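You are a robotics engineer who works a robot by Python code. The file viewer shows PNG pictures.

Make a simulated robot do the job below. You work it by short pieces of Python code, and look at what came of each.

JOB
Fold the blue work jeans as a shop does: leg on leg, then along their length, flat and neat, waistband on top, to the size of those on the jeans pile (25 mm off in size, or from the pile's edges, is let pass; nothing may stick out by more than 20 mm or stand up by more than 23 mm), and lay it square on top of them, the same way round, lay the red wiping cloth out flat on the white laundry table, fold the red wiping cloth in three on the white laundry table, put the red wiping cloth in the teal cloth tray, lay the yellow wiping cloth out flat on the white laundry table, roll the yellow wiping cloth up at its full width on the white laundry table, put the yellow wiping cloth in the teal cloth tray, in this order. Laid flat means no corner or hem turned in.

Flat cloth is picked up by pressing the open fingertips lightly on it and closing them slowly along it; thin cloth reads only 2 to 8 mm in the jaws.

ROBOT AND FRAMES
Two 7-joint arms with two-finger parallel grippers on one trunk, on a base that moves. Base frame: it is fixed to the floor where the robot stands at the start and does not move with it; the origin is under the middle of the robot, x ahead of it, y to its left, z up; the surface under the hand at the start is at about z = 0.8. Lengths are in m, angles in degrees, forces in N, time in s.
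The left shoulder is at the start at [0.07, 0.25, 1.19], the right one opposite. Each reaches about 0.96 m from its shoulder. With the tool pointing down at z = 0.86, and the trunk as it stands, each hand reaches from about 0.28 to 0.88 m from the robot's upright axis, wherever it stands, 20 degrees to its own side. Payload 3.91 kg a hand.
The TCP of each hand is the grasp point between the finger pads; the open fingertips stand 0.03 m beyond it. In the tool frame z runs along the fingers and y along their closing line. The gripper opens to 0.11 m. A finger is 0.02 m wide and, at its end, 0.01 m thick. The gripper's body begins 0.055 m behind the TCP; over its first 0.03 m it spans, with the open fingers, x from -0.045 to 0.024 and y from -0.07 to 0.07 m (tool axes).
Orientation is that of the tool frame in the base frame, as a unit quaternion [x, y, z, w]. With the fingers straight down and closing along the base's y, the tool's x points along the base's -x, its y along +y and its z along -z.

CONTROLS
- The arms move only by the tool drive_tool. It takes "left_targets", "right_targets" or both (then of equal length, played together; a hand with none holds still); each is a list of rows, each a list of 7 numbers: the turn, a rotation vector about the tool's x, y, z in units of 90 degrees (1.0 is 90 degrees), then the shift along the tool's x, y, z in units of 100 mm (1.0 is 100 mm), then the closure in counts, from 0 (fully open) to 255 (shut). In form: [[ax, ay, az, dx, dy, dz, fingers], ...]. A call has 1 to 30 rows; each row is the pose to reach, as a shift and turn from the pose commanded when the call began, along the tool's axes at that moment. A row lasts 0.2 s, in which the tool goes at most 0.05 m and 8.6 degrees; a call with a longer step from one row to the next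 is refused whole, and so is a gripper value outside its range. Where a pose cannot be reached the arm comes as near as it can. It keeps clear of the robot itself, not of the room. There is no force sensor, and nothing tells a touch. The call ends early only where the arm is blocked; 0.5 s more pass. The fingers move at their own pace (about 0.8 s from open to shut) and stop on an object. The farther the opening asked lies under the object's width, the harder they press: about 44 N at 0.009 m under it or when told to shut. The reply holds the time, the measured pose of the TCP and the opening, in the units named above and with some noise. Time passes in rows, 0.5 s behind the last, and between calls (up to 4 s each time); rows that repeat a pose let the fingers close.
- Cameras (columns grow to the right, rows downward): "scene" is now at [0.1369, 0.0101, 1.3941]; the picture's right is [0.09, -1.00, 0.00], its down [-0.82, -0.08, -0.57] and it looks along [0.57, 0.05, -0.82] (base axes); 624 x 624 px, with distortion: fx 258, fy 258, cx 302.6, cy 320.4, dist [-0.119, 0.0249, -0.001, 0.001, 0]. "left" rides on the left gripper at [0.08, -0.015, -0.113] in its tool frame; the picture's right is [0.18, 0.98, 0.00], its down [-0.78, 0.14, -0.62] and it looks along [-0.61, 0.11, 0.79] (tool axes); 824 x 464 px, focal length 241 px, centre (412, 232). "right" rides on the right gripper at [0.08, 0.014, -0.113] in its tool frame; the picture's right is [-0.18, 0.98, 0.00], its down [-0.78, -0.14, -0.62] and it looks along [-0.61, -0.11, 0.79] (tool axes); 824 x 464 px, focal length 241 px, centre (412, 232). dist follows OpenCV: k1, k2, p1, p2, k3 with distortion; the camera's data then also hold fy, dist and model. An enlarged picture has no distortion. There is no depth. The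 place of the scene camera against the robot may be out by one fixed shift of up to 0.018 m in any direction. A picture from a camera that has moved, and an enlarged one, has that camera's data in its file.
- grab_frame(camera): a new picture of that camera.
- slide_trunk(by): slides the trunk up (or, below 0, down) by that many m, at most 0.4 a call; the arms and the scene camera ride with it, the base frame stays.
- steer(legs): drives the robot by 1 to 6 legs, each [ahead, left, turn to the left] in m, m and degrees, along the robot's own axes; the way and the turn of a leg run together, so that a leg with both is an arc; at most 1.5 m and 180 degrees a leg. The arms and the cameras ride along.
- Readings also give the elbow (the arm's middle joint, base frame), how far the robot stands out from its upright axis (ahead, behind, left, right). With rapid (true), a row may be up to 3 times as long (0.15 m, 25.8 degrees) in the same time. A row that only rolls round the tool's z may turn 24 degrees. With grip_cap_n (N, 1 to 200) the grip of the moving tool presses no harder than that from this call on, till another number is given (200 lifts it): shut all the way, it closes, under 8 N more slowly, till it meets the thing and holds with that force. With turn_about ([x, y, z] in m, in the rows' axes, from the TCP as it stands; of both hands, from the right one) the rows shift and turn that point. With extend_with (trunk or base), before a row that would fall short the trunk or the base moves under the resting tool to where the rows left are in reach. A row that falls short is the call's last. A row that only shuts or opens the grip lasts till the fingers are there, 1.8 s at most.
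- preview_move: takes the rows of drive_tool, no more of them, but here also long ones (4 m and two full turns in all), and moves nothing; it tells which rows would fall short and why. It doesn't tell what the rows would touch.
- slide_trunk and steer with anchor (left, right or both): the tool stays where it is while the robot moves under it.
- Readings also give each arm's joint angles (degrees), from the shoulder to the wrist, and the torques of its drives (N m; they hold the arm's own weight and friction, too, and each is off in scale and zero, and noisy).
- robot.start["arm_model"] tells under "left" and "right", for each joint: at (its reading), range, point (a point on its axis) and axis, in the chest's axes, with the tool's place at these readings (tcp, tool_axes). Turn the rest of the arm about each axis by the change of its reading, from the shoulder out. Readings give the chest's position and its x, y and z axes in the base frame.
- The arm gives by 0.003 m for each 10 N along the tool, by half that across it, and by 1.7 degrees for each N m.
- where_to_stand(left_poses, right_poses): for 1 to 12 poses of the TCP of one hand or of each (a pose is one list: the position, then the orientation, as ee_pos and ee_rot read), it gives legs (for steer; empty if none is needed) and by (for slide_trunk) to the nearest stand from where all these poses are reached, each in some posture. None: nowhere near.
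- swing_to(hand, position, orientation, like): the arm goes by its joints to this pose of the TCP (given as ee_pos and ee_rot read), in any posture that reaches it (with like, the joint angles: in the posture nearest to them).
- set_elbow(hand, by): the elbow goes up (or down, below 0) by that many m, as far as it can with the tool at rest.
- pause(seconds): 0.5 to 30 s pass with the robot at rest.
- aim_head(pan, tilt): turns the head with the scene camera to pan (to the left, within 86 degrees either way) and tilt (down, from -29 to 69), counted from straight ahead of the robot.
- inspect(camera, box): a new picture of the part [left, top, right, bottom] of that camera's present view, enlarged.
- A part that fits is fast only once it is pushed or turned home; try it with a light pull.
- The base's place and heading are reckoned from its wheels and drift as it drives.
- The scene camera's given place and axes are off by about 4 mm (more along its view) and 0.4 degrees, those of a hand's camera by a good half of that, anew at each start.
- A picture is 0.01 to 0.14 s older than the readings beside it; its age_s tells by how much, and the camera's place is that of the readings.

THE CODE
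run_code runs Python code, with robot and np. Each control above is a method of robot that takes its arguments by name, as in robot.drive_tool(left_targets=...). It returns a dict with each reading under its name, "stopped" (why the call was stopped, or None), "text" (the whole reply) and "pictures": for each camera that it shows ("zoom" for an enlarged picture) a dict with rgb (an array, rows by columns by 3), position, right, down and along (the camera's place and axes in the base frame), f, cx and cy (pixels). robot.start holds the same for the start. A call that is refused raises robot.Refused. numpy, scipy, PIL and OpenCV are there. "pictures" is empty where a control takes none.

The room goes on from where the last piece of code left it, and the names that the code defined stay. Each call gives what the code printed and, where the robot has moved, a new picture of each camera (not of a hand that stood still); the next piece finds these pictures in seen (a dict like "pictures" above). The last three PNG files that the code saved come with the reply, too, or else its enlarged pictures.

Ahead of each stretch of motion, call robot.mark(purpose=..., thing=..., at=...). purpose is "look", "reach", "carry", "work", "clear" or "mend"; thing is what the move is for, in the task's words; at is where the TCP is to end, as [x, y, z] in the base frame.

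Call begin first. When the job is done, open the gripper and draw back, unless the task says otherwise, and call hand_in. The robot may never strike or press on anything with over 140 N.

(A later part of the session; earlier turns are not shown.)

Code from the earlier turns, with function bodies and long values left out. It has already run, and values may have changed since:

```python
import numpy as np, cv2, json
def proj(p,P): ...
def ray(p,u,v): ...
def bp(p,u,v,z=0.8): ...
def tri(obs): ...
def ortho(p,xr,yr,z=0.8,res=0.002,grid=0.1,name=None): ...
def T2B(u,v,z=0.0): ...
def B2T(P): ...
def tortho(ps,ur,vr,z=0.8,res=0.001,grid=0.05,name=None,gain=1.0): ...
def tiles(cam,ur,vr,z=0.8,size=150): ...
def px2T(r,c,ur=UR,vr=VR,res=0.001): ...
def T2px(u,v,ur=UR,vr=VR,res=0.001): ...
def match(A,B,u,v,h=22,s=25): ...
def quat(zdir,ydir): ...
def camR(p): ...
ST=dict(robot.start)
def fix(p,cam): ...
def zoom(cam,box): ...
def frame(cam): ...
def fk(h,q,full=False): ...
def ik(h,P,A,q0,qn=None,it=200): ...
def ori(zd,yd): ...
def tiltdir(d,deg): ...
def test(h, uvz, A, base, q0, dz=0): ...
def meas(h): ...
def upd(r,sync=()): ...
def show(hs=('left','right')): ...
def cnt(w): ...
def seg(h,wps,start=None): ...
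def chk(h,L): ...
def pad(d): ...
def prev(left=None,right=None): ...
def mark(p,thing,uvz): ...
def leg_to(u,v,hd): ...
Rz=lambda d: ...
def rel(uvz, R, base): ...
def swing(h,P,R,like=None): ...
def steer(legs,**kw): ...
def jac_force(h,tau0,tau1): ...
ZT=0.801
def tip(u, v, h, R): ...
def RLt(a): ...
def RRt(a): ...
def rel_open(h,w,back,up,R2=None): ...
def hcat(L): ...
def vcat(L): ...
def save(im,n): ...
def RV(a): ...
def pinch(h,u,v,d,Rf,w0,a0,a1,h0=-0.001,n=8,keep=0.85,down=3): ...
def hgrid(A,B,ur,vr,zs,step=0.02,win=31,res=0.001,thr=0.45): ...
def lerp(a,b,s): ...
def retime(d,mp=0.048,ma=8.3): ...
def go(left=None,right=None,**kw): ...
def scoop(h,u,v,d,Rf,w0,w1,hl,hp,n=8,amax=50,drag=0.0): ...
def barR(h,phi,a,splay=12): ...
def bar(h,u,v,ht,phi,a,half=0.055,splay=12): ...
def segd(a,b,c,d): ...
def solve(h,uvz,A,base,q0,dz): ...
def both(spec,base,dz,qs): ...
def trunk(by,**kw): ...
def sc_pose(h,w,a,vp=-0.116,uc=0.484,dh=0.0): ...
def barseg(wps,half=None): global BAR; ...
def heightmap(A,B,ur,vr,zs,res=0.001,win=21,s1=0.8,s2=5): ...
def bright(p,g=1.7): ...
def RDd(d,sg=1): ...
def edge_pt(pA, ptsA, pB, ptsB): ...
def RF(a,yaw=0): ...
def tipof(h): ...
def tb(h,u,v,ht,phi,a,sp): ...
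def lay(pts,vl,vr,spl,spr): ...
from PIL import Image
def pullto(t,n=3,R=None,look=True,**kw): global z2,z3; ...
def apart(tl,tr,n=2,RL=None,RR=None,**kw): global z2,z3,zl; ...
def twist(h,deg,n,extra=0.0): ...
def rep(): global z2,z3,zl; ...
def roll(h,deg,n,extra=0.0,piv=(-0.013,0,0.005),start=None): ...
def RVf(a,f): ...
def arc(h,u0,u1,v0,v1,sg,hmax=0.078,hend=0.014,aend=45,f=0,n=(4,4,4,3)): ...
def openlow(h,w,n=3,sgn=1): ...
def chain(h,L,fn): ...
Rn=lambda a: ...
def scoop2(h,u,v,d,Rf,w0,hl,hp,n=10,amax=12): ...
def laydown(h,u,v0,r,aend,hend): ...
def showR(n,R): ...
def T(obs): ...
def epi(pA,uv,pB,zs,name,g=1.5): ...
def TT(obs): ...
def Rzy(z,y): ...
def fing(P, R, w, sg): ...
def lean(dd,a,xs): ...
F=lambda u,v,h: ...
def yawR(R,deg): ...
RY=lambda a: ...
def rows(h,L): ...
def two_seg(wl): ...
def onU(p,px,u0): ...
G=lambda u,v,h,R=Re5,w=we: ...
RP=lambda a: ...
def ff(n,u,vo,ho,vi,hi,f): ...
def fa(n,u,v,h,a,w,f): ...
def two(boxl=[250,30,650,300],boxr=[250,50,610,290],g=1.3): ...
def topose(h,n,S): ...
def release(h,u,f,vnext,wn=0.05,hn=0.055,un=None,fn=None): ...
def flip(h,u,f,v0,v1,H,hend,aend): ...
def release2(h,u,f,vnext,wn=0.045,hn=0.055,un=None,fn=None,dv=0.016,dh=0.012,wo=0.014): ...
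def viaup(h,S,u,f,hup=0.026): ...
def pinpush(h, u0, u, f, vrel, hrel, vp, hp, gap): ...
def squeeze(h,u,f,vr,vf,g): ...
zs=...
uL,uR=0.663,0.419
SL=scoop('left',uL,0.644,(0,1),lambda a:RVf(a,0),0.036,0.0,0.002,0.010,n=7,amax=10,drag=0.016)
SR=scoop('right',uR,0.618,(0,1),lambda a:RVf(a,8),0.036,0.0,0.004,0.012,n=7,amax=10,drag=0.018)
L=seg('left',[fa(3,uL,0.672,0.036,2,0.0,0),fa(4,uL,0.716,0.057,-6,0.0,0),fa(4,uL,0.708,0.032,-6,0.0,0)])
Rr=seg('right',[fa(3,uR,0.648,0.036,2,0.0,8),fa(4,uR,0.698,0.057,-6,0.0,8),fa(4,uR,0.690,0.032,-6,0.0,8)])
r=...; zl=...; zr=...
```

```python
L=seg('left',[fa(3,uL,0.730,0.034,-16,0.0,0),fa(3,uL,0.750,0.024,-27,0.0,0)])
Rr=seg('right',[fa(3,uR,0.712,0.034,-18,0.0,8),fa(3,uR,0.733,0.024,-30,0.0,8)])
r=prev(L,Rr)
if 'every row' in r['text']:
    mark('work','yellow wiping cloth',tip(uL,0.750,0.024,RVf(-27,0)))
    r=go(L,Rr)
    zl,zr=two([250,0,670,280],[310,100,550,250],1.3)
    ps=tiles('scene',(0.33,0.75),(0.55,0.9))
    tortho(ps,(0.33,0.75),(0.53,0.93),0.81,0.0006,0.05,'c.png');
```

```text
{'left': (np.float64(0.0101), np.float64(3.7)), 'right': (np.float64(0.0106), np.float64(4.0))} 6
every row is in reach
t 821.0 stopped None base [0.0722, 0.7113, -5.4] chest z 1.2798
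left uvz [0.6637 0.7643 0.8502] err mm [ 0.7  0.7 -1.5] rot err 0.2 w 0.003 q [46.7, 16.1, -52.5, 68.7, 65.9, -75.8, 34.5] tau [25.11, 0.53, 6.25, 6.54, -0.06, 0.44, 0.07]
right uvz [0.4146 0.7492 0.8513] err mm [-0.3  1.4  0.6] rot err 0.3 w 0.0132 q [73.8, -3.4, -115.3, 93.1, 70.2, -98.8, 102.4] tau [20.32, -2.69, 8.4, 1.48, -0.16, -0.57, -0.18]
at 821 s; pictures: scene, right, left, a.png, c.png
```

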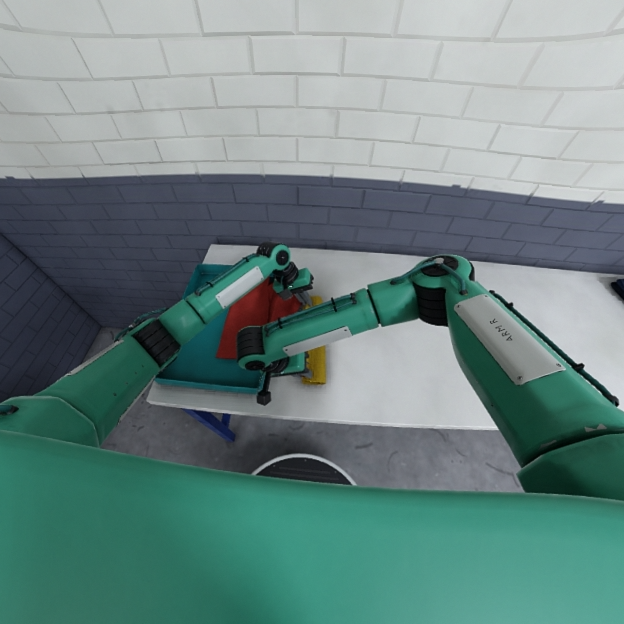

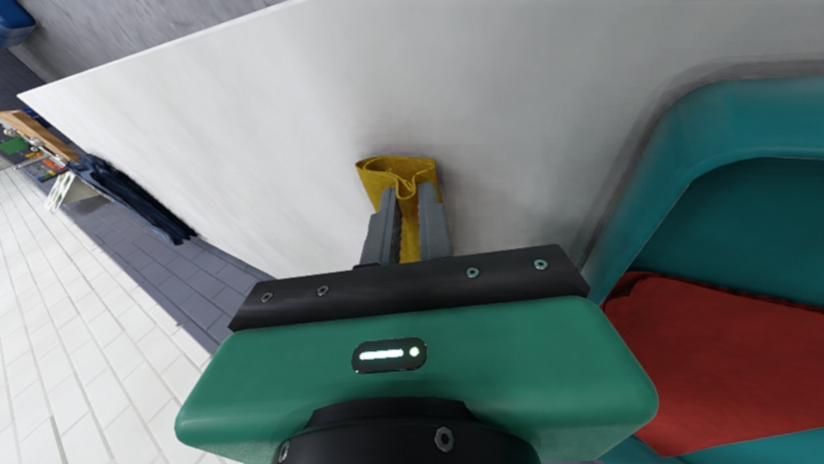

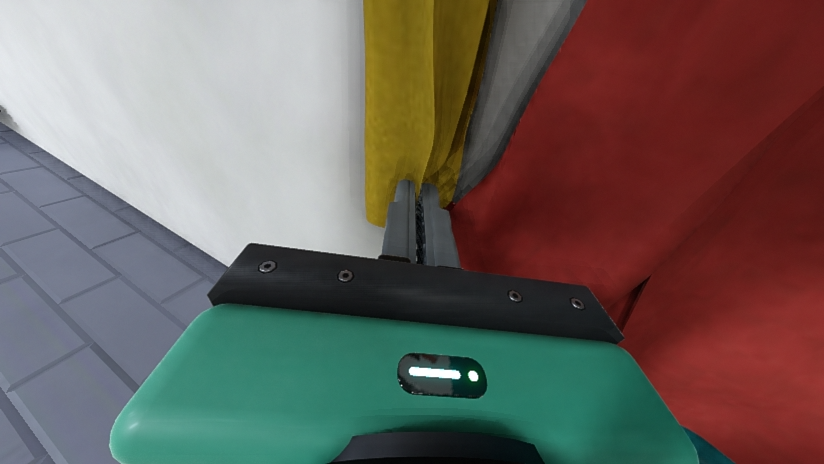

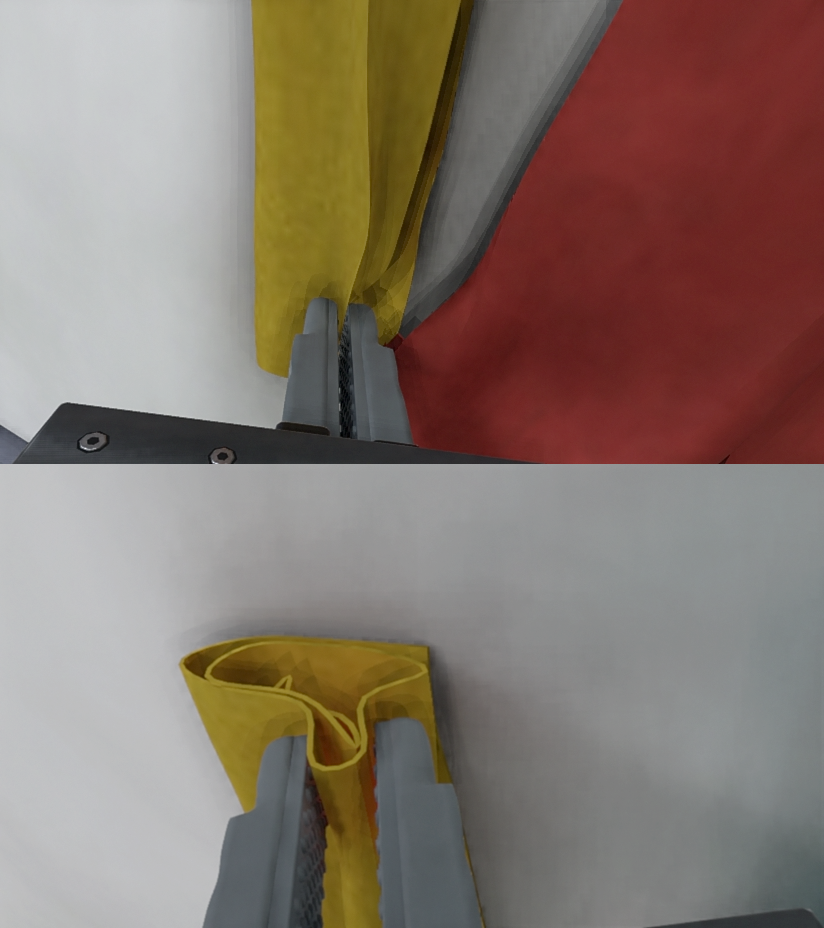

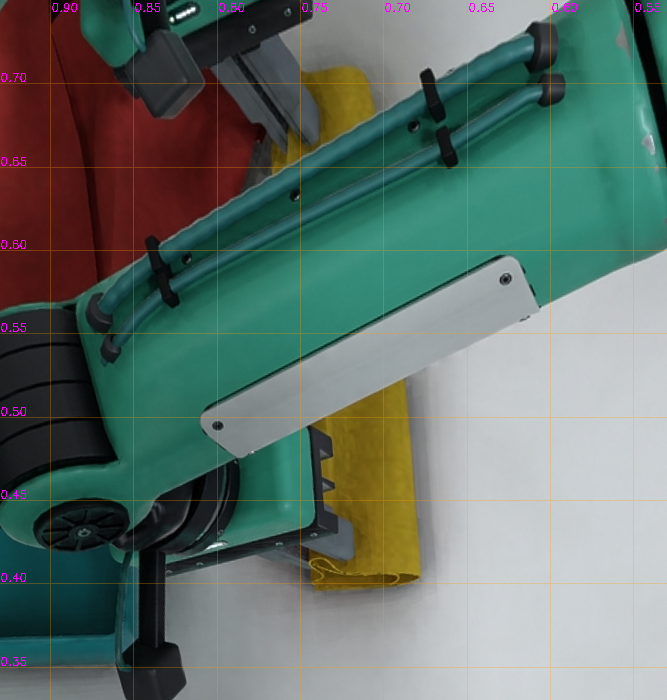

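```python
L=seg('left',[fa(2,uL,0.750,0.027,-24,0.018,0),fa(3,0.66,0.755,0.062,-12,0.03,0),fa(4,0.625,0.738,0.085,-2,0.09,0)])
Rr=seg('right',[fa(2,uR,0.732,0.028,-26,0.030,8),fa(3,0.422,0.740,0.066,-12,0.036,9),fa(4,0.455,0.722,0.085,0,0.09,12)])
r=prev(L,Rr)
def rollview(vr=(0.65,0.85)):
    global zl,zr,zs
    zl,zr=two([270,0,650,260],[290,40,590,260],1.3)
    pl=tiles('left',(0.5,0.72),vr,size=300);pr=tiles('right',(0.36,0.65),vr,size=300)
    a=tortho(pl,(0.36,0.72),vr,0.814,0.00045,0.02,None,1.2)
    b=tortho(pr,(0.36,0.72),vr,0.814,0.00045,0.02,None,1.2)
    Image.fromarray(np.hstack([a,b])).save('b.png')
    zs=zoom('scene',[296,366,332,394]);Image.fromarray(np.array(bright(zs,1.4))).save('c.png')
if 'every row' in r['text']:
    mark('clear','yellow wiping cloth',tip(0.625,0.738,0.085,RVf(-2,0)))
    r=go(L,Rr);rollview()
```

```text
{'left': (np.float64(0.0154), np.float64(4.0)), 'right': (np.float64(0.0169), np.float64(4.7))} 9
every row is in reach
t 823.2 stopped None base [0.0722, 0.7113, -5.4] chest z 1.2797
left uvz [0.6267 0.7403 0.914 ] err mm [ 1.7  1.2 -2. ] rot err 0.3 w 0.0898 q [55.9, 12.9, -63.9, 78.8, 54.9, -96.0, 54.9] tau [24.74, -0.85, 8.15, 5.06, -0.1, 0.1, 0.03]
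right uvz [0.45   0.7213 0.9163] err mm [ 1.2 -0.7  1. ] rot err 0.1 w 0.09 q [78.7, 17.2, -107.0, 113.2, 59.3, -78.5, 103.3] tau [20.71, -0.55, 8.69, 1.49, -0.54, -0.3, -0.11]
at 823 s; pictures: scene, right, left, a.png, b.png, c.png
```

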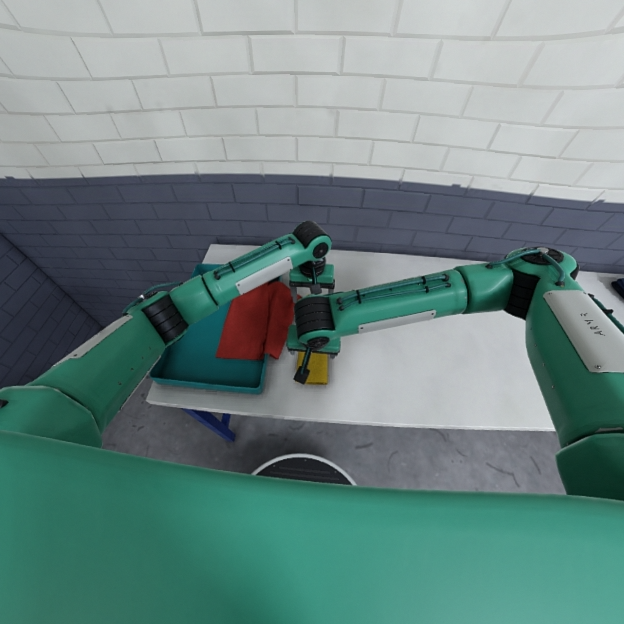

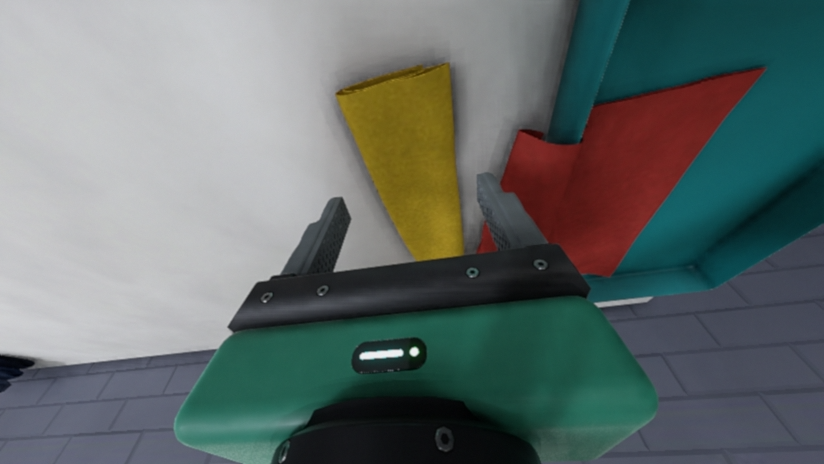

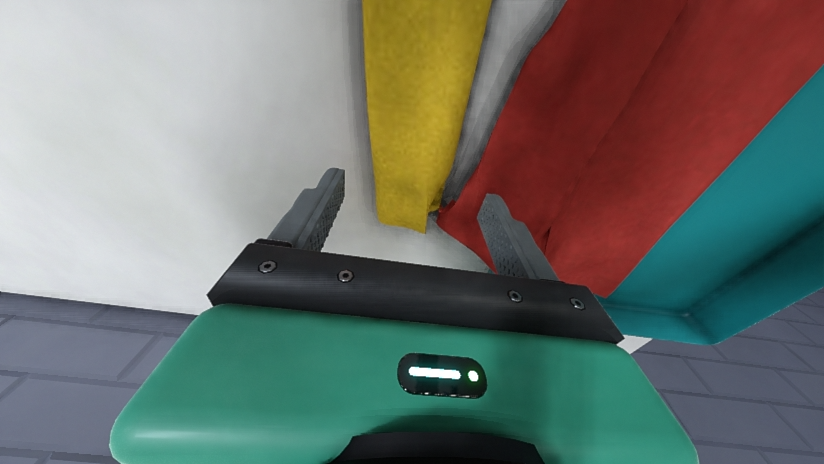

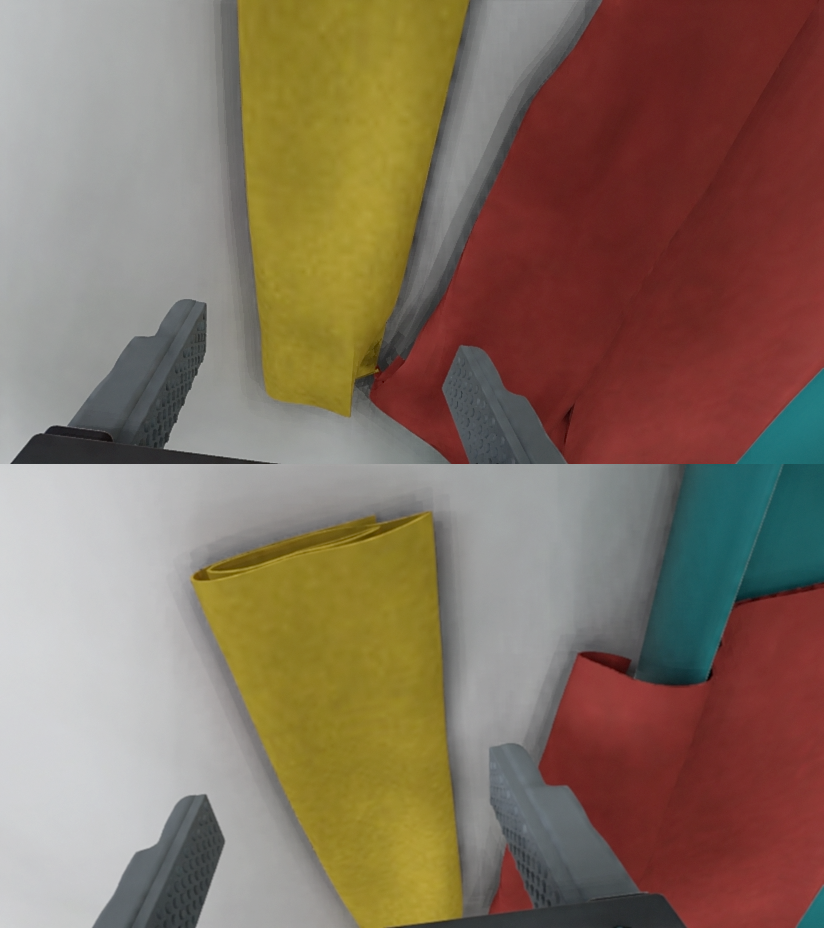

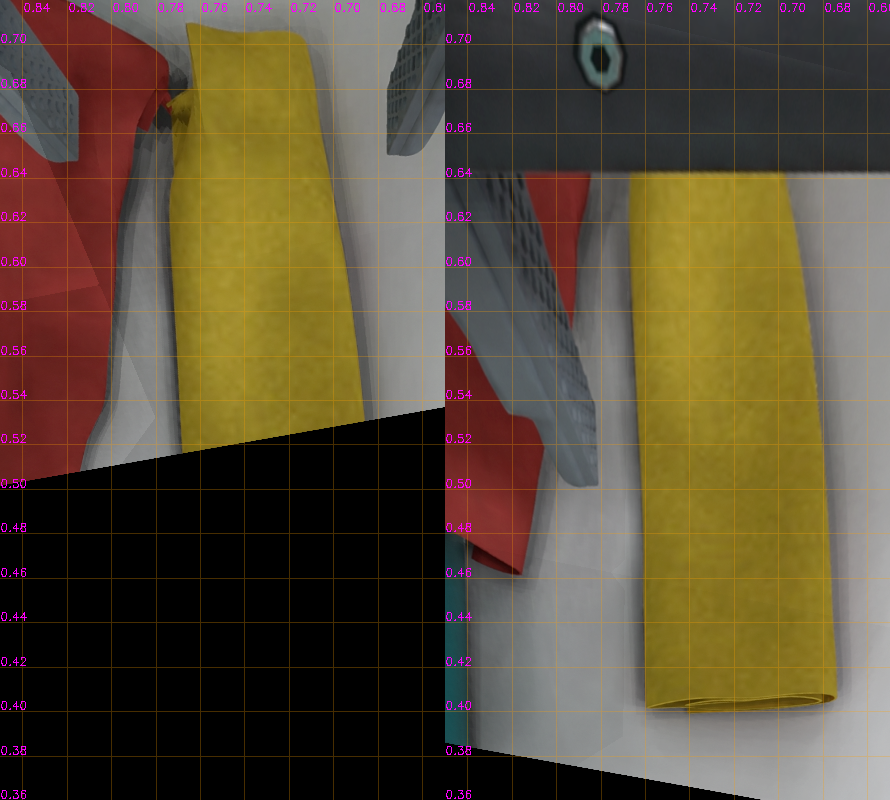

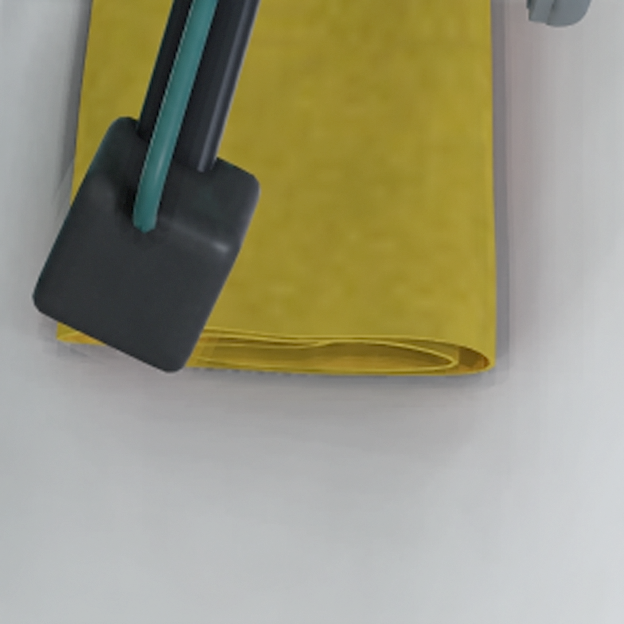

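```python
rollview((0.62,0.9))
ps=tiles('scene',(0.3,0.85),(0.6,1.2),size=110)
im=tortho(ps,(0.3,0.85),(0.6,1.2),0.808,0.0007,0.05,'c.png',1.3)
print(ST)
print(tipof('left'),tipof('right'))
```

```text
{'stopped': None, 'text': "time: 823.2\nleft_ee_pos: [0.7001, 0.6713, 0.914]\nleft_ee_rot: [0.052, 0.998, -0.02, -0.002]\nleft_gripper_width: 0.0898\nleft_joint angles: [55.9, 12.9, -63.9, 78.8, 54.9, -96.0, 54.9]\nleft_joint torques: [24.74, -0.85, 8.15, 5.06, -0.1, 0.1, 0.03]\nleft_elbow: [0.501, 0.992, 1.0667]\nright_ee_pos: [0.5223, 0.6708, 0.9163]\nright_ee_rot: [0.051, 0.993, -0.005, 0.104]\nright_gripper_width: 0.09\nright_joint angles: [78.7, 17.2, -107.0, 113.2, 59.3, -78.5, 103.3]\nright_joint torques: [20.71, -0.55, 8.69, 1.49, -0.54, -0.3, -0.11]\nright_elbow: [0.4883, 0.3174, 1.1997]\nleft joints allow a turn about the tool's z of: [230.0, -140.0]\nright joints allow a turn about the tool's z of: [110.0, -290.0]\ntrunk travel left (down, up): [-0.715, 0.225]\nrobot x, y, heading: [0.0722, 0.7113, -5.4]\nstands out: [0.682, 0.29, 0.405, 0.421]\nchest position: [0.079, 0.7075, 1.2797]\nchest axes: [[0.9958, -0.092, -0.0043], [0.092, 0.9958, 0.0005], [0.0042, -0.0009, 1.0]]\nhead pan, tilt: [5.3, 55.0]", 'time': 823.2, 'left_ee_pos': [0.7001, 0.6713, 0.914], 'left_ee_rot': [0.052, 0.998, -0.02, -0.002], 'left_gripper_width': 0.0898, 'left_joint angles': [55.9, 12.9, -63.9, 78.8, 54.9, -96.0, 54.9], 'left_joint torques': [24.74, -0.85, 8.15, 5.06, -0.1, 0.1, 0.03], 'left_elbow': [0.501, 0.992, 1.0667], 'right_ee_pos': [0.5223, 0.6708, 0.9163], 'right_ee_rot': [0.051, 0.993, -0.005, 0.104], 'right_gripper_width': 0.09, 'right_joint angles': [78.7, 17.2, -107.0, 113.2, 59.3, -78.5, 103.3], 'right_joint torques': [20.71, -0.55, 8.69, 1.49, -0.54, -0.3, -0.11], 'right_elbow':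 [0.4883, 0.3174, 1.1997], 'trunk travel left (down, up)': [-0.715, 0.225], 'robot x, y, heading': [0.0722, 0.7113, -5.4], 'stands out': [0.682, 0.29, 0.405, 0.421], 'chest position': [0.079, 0.7075, 1.2797], 'chest axes': [[0.9958, -0.092, -0.0043], [0.092, 0.9958, 0.0005], [0.0042, -0.0009, 1.0]], 'head pan, tilt': [5.3, 55.0], 'pictures': {'scene': {'position': array([0.1369, 0.0101, 1.3941]), 'right': array([ 0.0922, -0.9957,  0.0015]), 'down': array([-0.8178, -0.0766, -0.5703]), 'along': array([ 0.568 ,  0.0514, -0.8214]), 'f': 258.0, 'cx': 302.6, 'cy': 320.4, 'fy': 258.0, 'dist': array([-0.119 ,  0.0249, -0.001 ,  0.001 ,  0.    ]), 'model': 'radial', 'age_s': 0.021, 'rgb': array([[[195, 200, 198],
        [196, 202, 200],
        [196, 201, 200],
        ...,
        [209, 214, 216],
        [209, 214, 216],
        [207, 213, 215]],

       [[195, 200, 198],
        [195, 201, 199],
        [195, 201, 199],
        ...,
        [208, 214, 215],
        [210, 216, 217],
        [207, 213, 215]],

       [[194, 198, 197],
        [193, 198, 197],
        [195, 200, 198],
        ...,
        [210, 216, 216],
        [209, 215, 215],
        [208, 215, 215]],

       ...,

       [[ 84, 173, 153],
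        [ 84, 173, 153],
        [ 84, 173, 153],
        ...,
        [ 81, 173, 155],
        [ 81, 173, 155],
        [ 80, 171, 154]],

       [[ 85, 174, 153],
        [ 84, 173, 153],
        [ 83, 172, 153],
        ...,
        [ 80, 173, 154],
        [ 81, 173, 155],
        [ 80, 172, 154]],

       [[ 84, 174, 153],
        [ 84, 173, 153],
        [ 83, 172, 153],
        ...,
        [ 82, 173, 156],
        [ 81, 172, 155],
        [ 80, 171, 154]]], shape=(624, 624, 3), dtype=uint8)}, 'right': {'position': array([0.4214, 0.0184, 1.2265]), 'right': array([ 1.793e-01,  9.838e-01, -1.000e-04]), 'down': array([ 0.7754, -0.1413,  0.6155]), 'along': array([ 0.6054, -0.1105, -0.7882]), 'f': 240.8, 'cx': 412.0, 'cy': 232.0, 'age_s': 0.014, 'rgb': array([[[130, 140, 165],
        [125, 136, 163],
        [123, 135, 164],
        ...,
        [197, 196, 199],
        [195, 194, 197],
        [194, 192, 196]],

       [[128, 140, 167],
        [126, 138, 168],
        [123, 136, 167],
        ...,
        [196, 195, 198],
        [195, 194, 197],
        [195, 193, 196]],

       [[125, 139, 167],
        [124, 139, 169],
        [123, 138, 170],
        ...,
        [196, 195, 198],
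        [194, 194, 196],
        [194, 194, 195]],

       ...,

       [[150, 149, 150],
        [200, 199, 200],
        [216, 216, 216],
        ...,
        [203, 204, 202],
        [202, 204, 201],
        [202, 203, 201]],

       [[ 90,  92,  93],
        [163, 164, 164],
        [205, 205, 205],
        ...,
        [203, 204, 202],
        [202, 203, 201],
        [203, 204, 202]],

       [[ 48,  53,  55],
        [115, 117, 118],
        [178, 180, 179],
        ...,
        [201, 203, 201],
        [202, 204, 201],
        [202, 204, 200]]], shape=(464, 824, 3), dtype=uint8)}, 'left': {'position': array([0.2663, 0.4932, 1.252 ]), 'right': array([-1.78e-01,  9.84e-01, -8.00e-04]), 'down': array([0.7766, 0.1409, 0.614 ]), 'along': array([ 0.6043,  0.1086, -0.7893]), 'f': 240.8, 'cx': 412.0, 'cy': 232.0, 'age_s': 0.03, 'rgb': array([[[155, 159, 159],
        [155, 158, 158],
        [155, 158, 159],
        ...,
        [ 95,  97, 103],
        [ 93,  96, 101],
        [ 93,  96, 100]],

       [[157, 161, 160],
        [155, 159, 159],
        [155, 159, 158],
        ...,
        [ 93,  96, 102],
        [ 92,  95, 100],
        [ 92,  94,  99]],

       [[143, 147, 147],
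        [145, 148, 147],
        [146, 150, 148],
        ...,
        [ 94,  97, 103],
        [ 91,  94,  99],
        [ 91,  93,  98]],

       ...,

       [[237, 240, 240],
        [236, 240, 239],
        [237, 241, 240],
        ...,
        [ 78,  84, 101],
        [ 78,  85, 100],
        [ 78,  85,  99]],

       [[237, 240, 240],
        [237, 241, 240],
        [237, 241, 240],
        ...,
        [ 77,  83,  99],
        [ 77,  84, 100],
        [ 77,  84,  99]],

       [[236, 241, 240],
        [236, 241, 239],
        [235, 239, 238],
        ...,
        [ 77,  84,  99],
        [ 76,  82,  98],
        [ 76,  83,  99]]], shape=(464, 824, 3), dtype=uint8)}}, 'arm_model': {'left': {'at': [-53.92, 82.1, 81.84, 123.59, 101.98, -115.4, 28.71], 'range': [[-66.0, 170.0], [-23.0, 147.0], [-147.0, 147.0], [2.0, 144.0], [-164.0, 164.0], [-115.0, 115.0], [-172.0, 172.0]], 'point': [[0.0665, 0.1723, 0.0008], [0.0665, 0.2479, 0.001], [0.0532, 0.3668, -0.0086], [0.0396, 0.6469, -0.0215], [0.141, 0.6133, 0.0334], [0.3397, 0.5038, 0.1421], [0.34, 0.5039, 0.0871]], 'axis': [[0.0, -1.0, -0.0017], [0.5913, 0.0014, -0.8064], [0.1108, -0.9907, 0.0795], [0.472, -0.018, -0.8814], [-0.7899, 0.4354, -0.4319], [-0.481, -0.8767, -0.0042], [-0.0049, -0.0021, 1.0]], 'slides': [False, False, False, False, False, False, False], 'tcp': [0.3406, 0.5042, -0.0479], 'tool_axes': [[-1.0, 0.0006, -0.0049], [0.0006, 1.0, 0.0021], [0.0049, 0.0021, -1.0]]}, 'right': {'at': [87.8, 16.39, -70.1, 103.35, -87.67, 109.19, -93.03], 'range': [[-66.0, 170.0], [-23.0, 147.0], [-147.0, 147.0], [2.0, 144.0], [-164.0, 164.0], [-115.0, 115.0], [-172.0, 172.0]], 'point': [[0.0665, -0.1765, 0.0002], [0.0665, -0.2521, 0.0001], [0.1815, -0.2859, -0.004], [0.4555, -0.3469, -0.007], [0.4812, -0.2367, 0.0331], [0.4934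, 0.0004, 0.1164], [0.4936, 0.0005, 0.0614]], 'axis': [[0.0, -1.0, -0.0017], [-0.0354, 0.0017, -0.9994], [0.9587, -0.2822, -0.0345], [-0.0627, -0.3282, 0.9425], [0.0484, 0.9423, 0.3313], [-0.9986, 0.053, -0.0048], [0.0049, 0.0025, -1.0]], 'slides': [False, False, False, False, False, False, False], 'tcp': [0.4943, 0.0009, -0.0736], 'tool_axes': [[-1.0, 0.0002, -0.0049], [0.0001, 1.0, 0.0025], [0.0049, 0.0025, -1.0]]}}, "left joints allow a turn about the tool's z of": [230.0, -140.0], "right joints allow a turn about the tool's z of": [110.0, -290.0], 'left hand out of reach, approached as far as the arm can': 'row 7 (row 7: joint 4 at its end (1 is at the shoulder); short by 0.009 m and 0.0 degrees)', 'right hand out of reach, approached as far as the arm can': 'row 1 (row 1: joint 7 at its end (1 is at the shoulder); short by 0.003 m and 0.0 degrees)'}
[0.625 0.738 0.886] [0.455 0.722 0.886]
at 823 s; pictures: a.png, b.png, c.png
```

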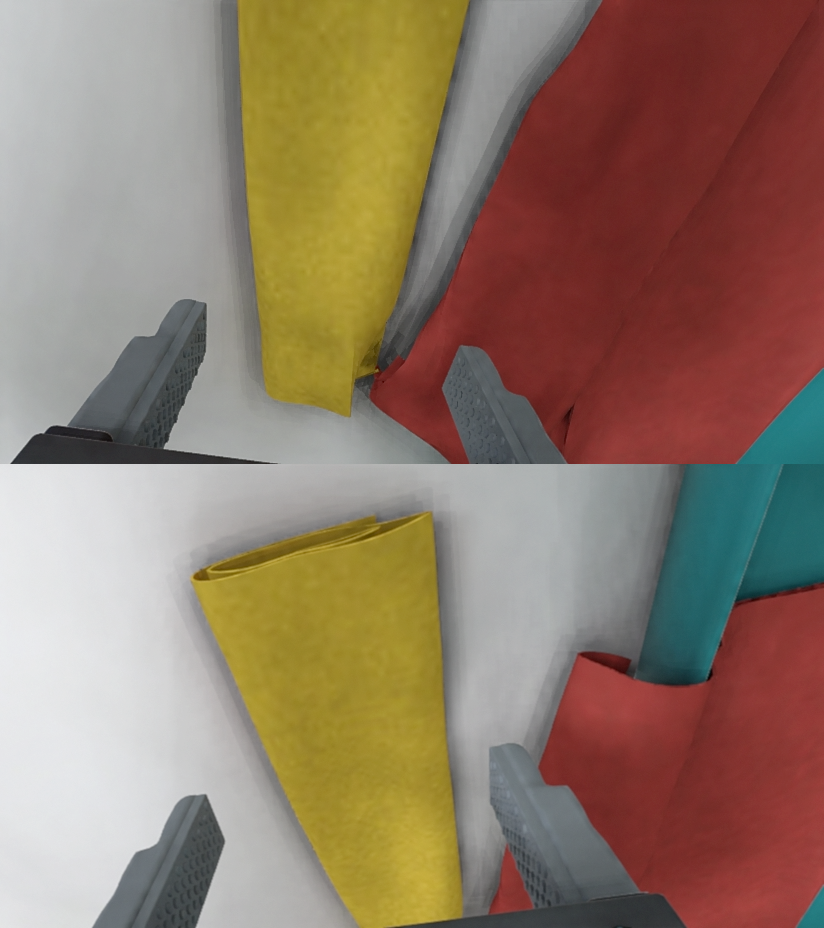

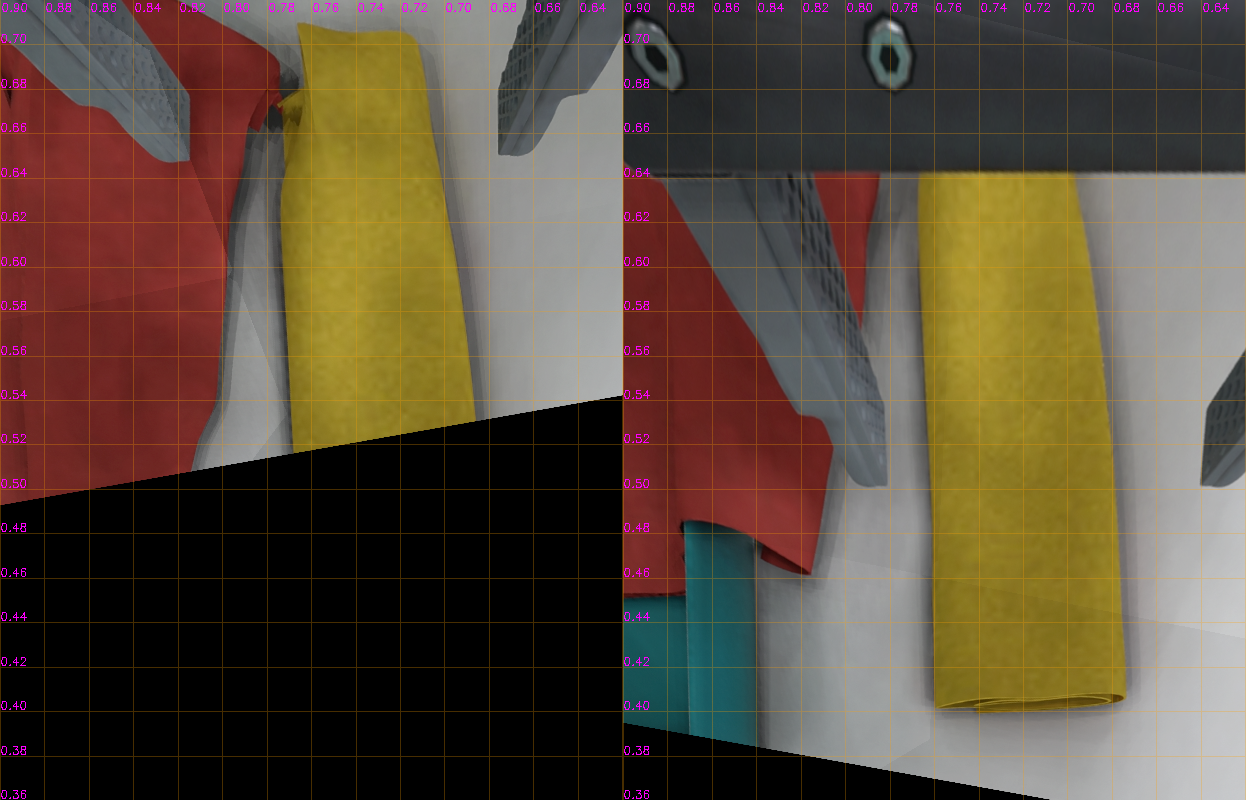

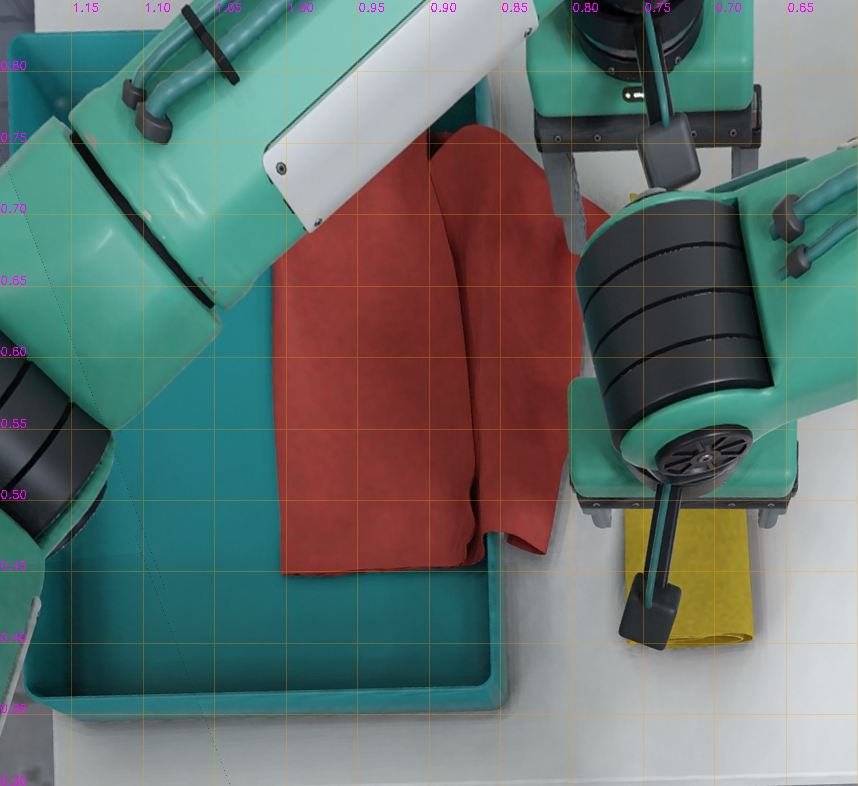

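```python
s=frame('scene');Image.fromarray(s['rgb']).resize((936,936),Image.LANCZOS).save('a.png')
# reach test with offsets relative to the present base (v=0.715)
for dv in (0.10,0.16,0.20):
    L=seg('left',[fa(8,0.69,0.715+dv-0.02,0.008,0,0.02,0)]);R=seg('right',[fa(8,0.52,0.715+dv,0.008,0,0.02,12)])
    print('dv',dv);prev(L,R)
```

```text
dv 0.1
{'left': (np.float64(0.0144), np.float64(0.3)), 'right': (np.float64(0.0171), np.float64(0.0))} 8
every row is in reach
dv 0.16
{'left': (np.float64(0.0192), np.float64(0.3)), 'right': (np.float64(0.0229), np.float64(0.0))} 8
every row is in reach
dv 0.2
{'left': (np.float64(0.0232), np.float64(0.3)), 'right': (np.float64(0.0272), np.float64(0.0))} 8
every row is in reach
at 823 s; pictures: scene, a.png
```

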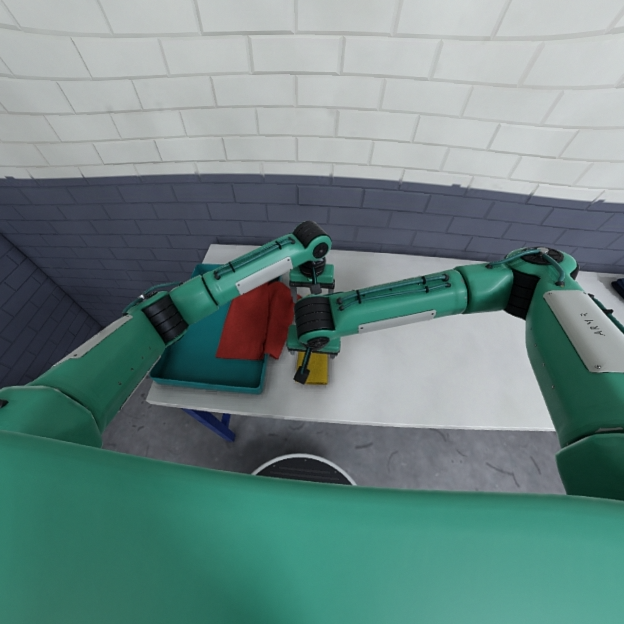

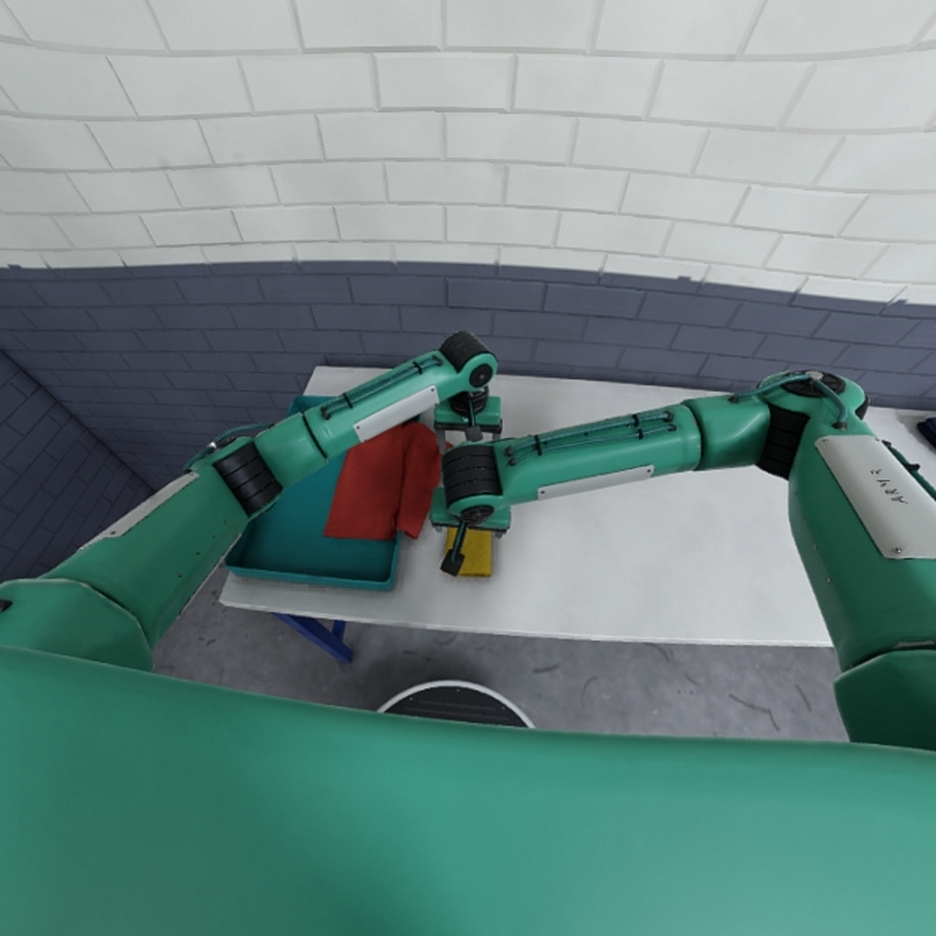

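```python
print('wall corner',B2T(onU(s,20,253,1.04)) if 0 else '')
mark('reach','yellow wiping cloth',(0.625,0.752,ZT+0.031))
L=seg('left',[ff(4,0.626,0.688,0.025,0.778,0.025,0),ff(3,0.626,0.690,0.001,0.778,0.001,0)])
R=seg('right',[ff(4,0.459,0.668,0.027,0.768,0.027,12),ff(3,0.459,0.670,0.003,0.767,0.003,12)])
L=chain('left',L,lambda:seg('left',[ff(8,0.626,0.734,0.001,0.772,0.001,0)]))
R=chain('right',R,lambda:seg('right',[ff(8,0.459,0.725,0.003,0.763,0.003,12)]))
r=prev(L,R)
if 'every row' in r['text']:
    go(L,R,grip_cap_n=15)
    zl,zr=two([270,40,650,300],[250,50,610,290],1.3)
```

```text
wall corner 
{'left': (np.float64(0.0183), np.float64(0.5)), 'right': (np.float64(0.0175), np.float64(0.0))} 15
every row is in reach
t 826.7 stopped None base [0.0722, 0.7113, -5.4] chest z 1.2801
left uvz [0.6258 0.7544 0.831 ] err mm [-0.2  1.4 -1. ] rot err 0.3 w 0.0627 q [52.0, 12.3, -67.6, 71.5, 51.1, -88.7, 51.4] tau [24.27, -1.43, 7.28, 6.12, -0.19, 0.04, 0.01]
right uvz [0.4527 0.7454 0.8334] err mm [-0.1  1.4  0.1] rot err 0.1 w 0.0667 q [71.8, 12.4, -111.2, 103.1, 53.1, -73.3, 102.8] tau [21.7, -0.71, 9.3, 1.56, -0.36, -0.2, -0.18]
at 827 s; pictures: scene, right, left, a.png
```

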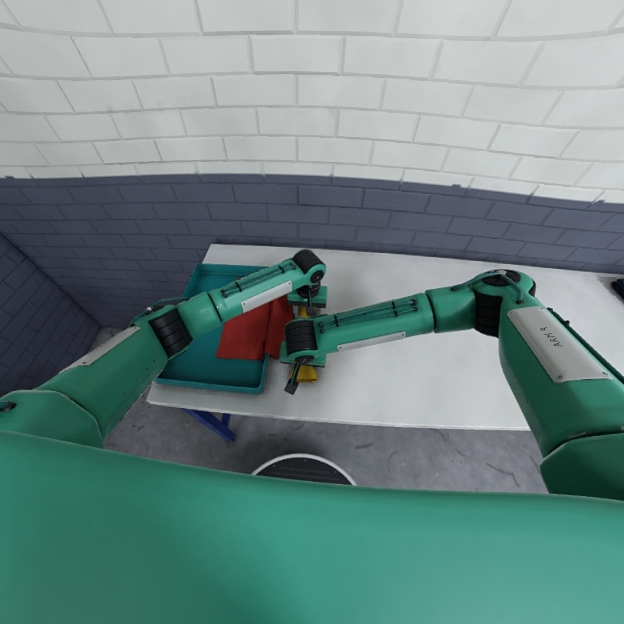

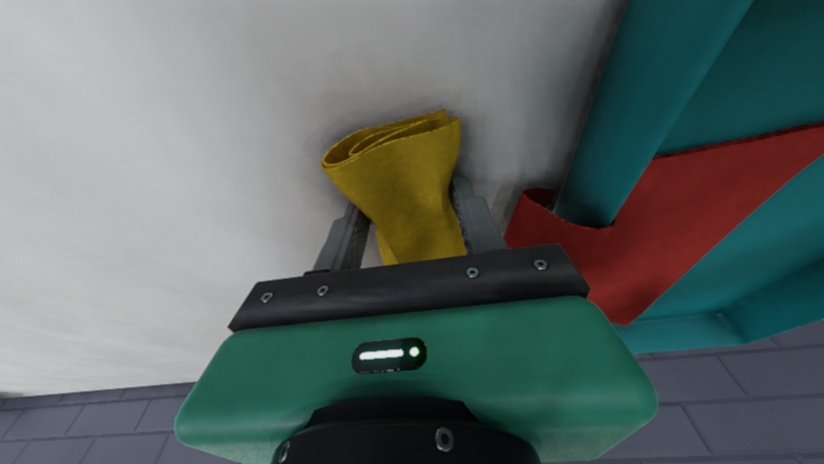

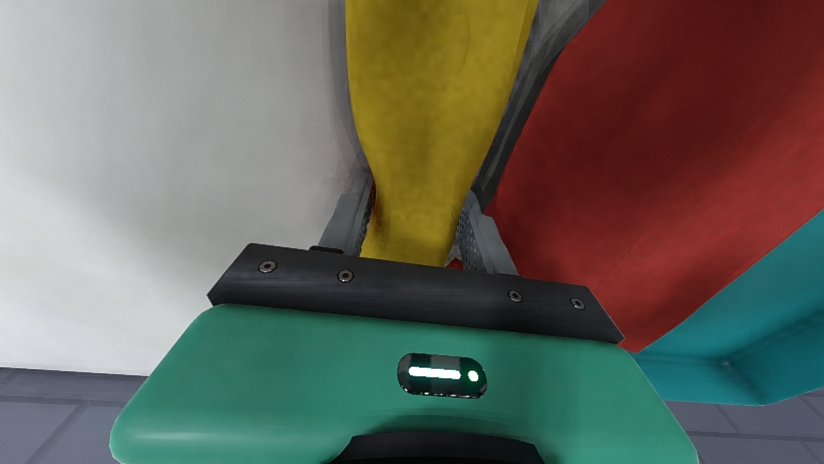

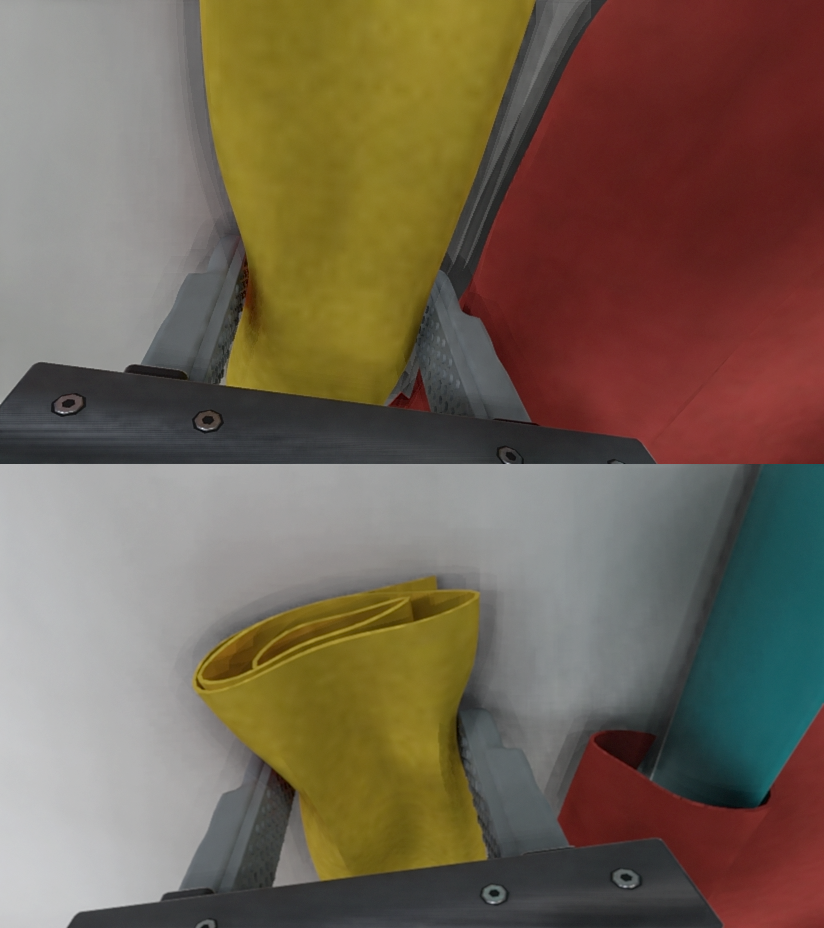

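```python
r=robot.grab_frame(camera='right');print(r['left_gripper_width'],r['right_gripper_width'],r['time'])
zl,zr=two([270,40,650,300],[250,50,610,290],1.3)
zs=zoom('scene',[280,355,340,400]);Image.fromarray(np.array(bright(zs,1.4))).save('b.png')
```

```text
Traceback (most recent call last):
  File "code371", line 1, in <module>
    r=robot.grab_frame(camera='right');print(r['left_gripper_width'],r['right_gripper_width'],r['time'])
                                             ~^^^^^^^^^^^^^^^^^^^^^^
KeyError: 'left_gripper_width'
at 829 s; pictures: none, as the robot has not moved
```

```python
zl,zr=two([270,40,650,300],[250,50,610,290],1.3)
zs=zoom('scene',[280,355,340,400]);Image.fromarray(np.array(bright(zs,1.4))).save('b.png')
```

```text
at 829 s; pictures: a.png, b.png
```

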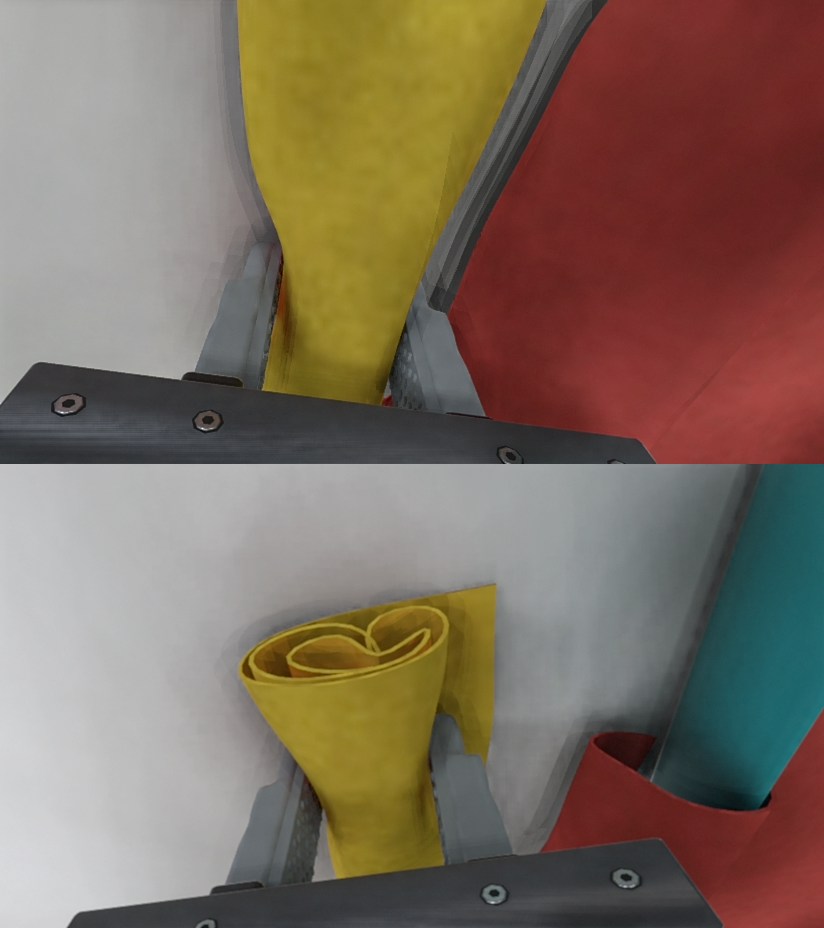

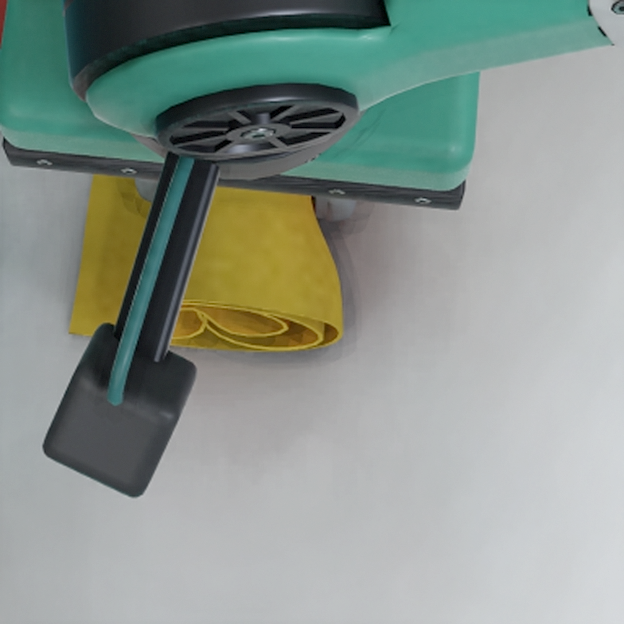

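```python
mark('carry','yellow wiping cloth',(0.64,0.765,ZT+0.06))
L=seg('left',[fa(4,0.626,0.759,0.001,0,0.012,0),fa(4,0.626,0.760,0.001,0,0.012,0)])
R=seg('right',[fa(4,0.459,0.751,0.003,0,0.012,12),fa(4,0.459,0.752,0.003,0,0.012,12)])
go(L,R,grip_cap_n=10)
zl,zr=two([270,40,650,300],[250,50,610,290],1.3)
```

```text
t 831.9 stopped None base [0.0722, 0.7113, -5.4] chest z 1.2801
left uvz [0.6271 0.7609 0.8295] err mm [ 1.1  0.9 -2.5] rot err 0.3 w 0.0121 q [51.8, 13.0, -67.2, 72.0, 51.3, -88.8, 51.0] tau [25.46, -0.4, 7.54, 5.25, -0.3, 0.26, 0.02]
right uvz [0.4523 0.7538 0.8339] err mm [-0.5  1.8  0.6] rot err 0.2 w 0.0192 q [71.4, 11.3, -110.8, 102.3, 53.1, -73.8, 102.9] tau [20.18, -0.7, 7.58, 2.11, -0.2, -0.1, -0.17]
at 832 s; pictures: scene, right, left, a.png
```

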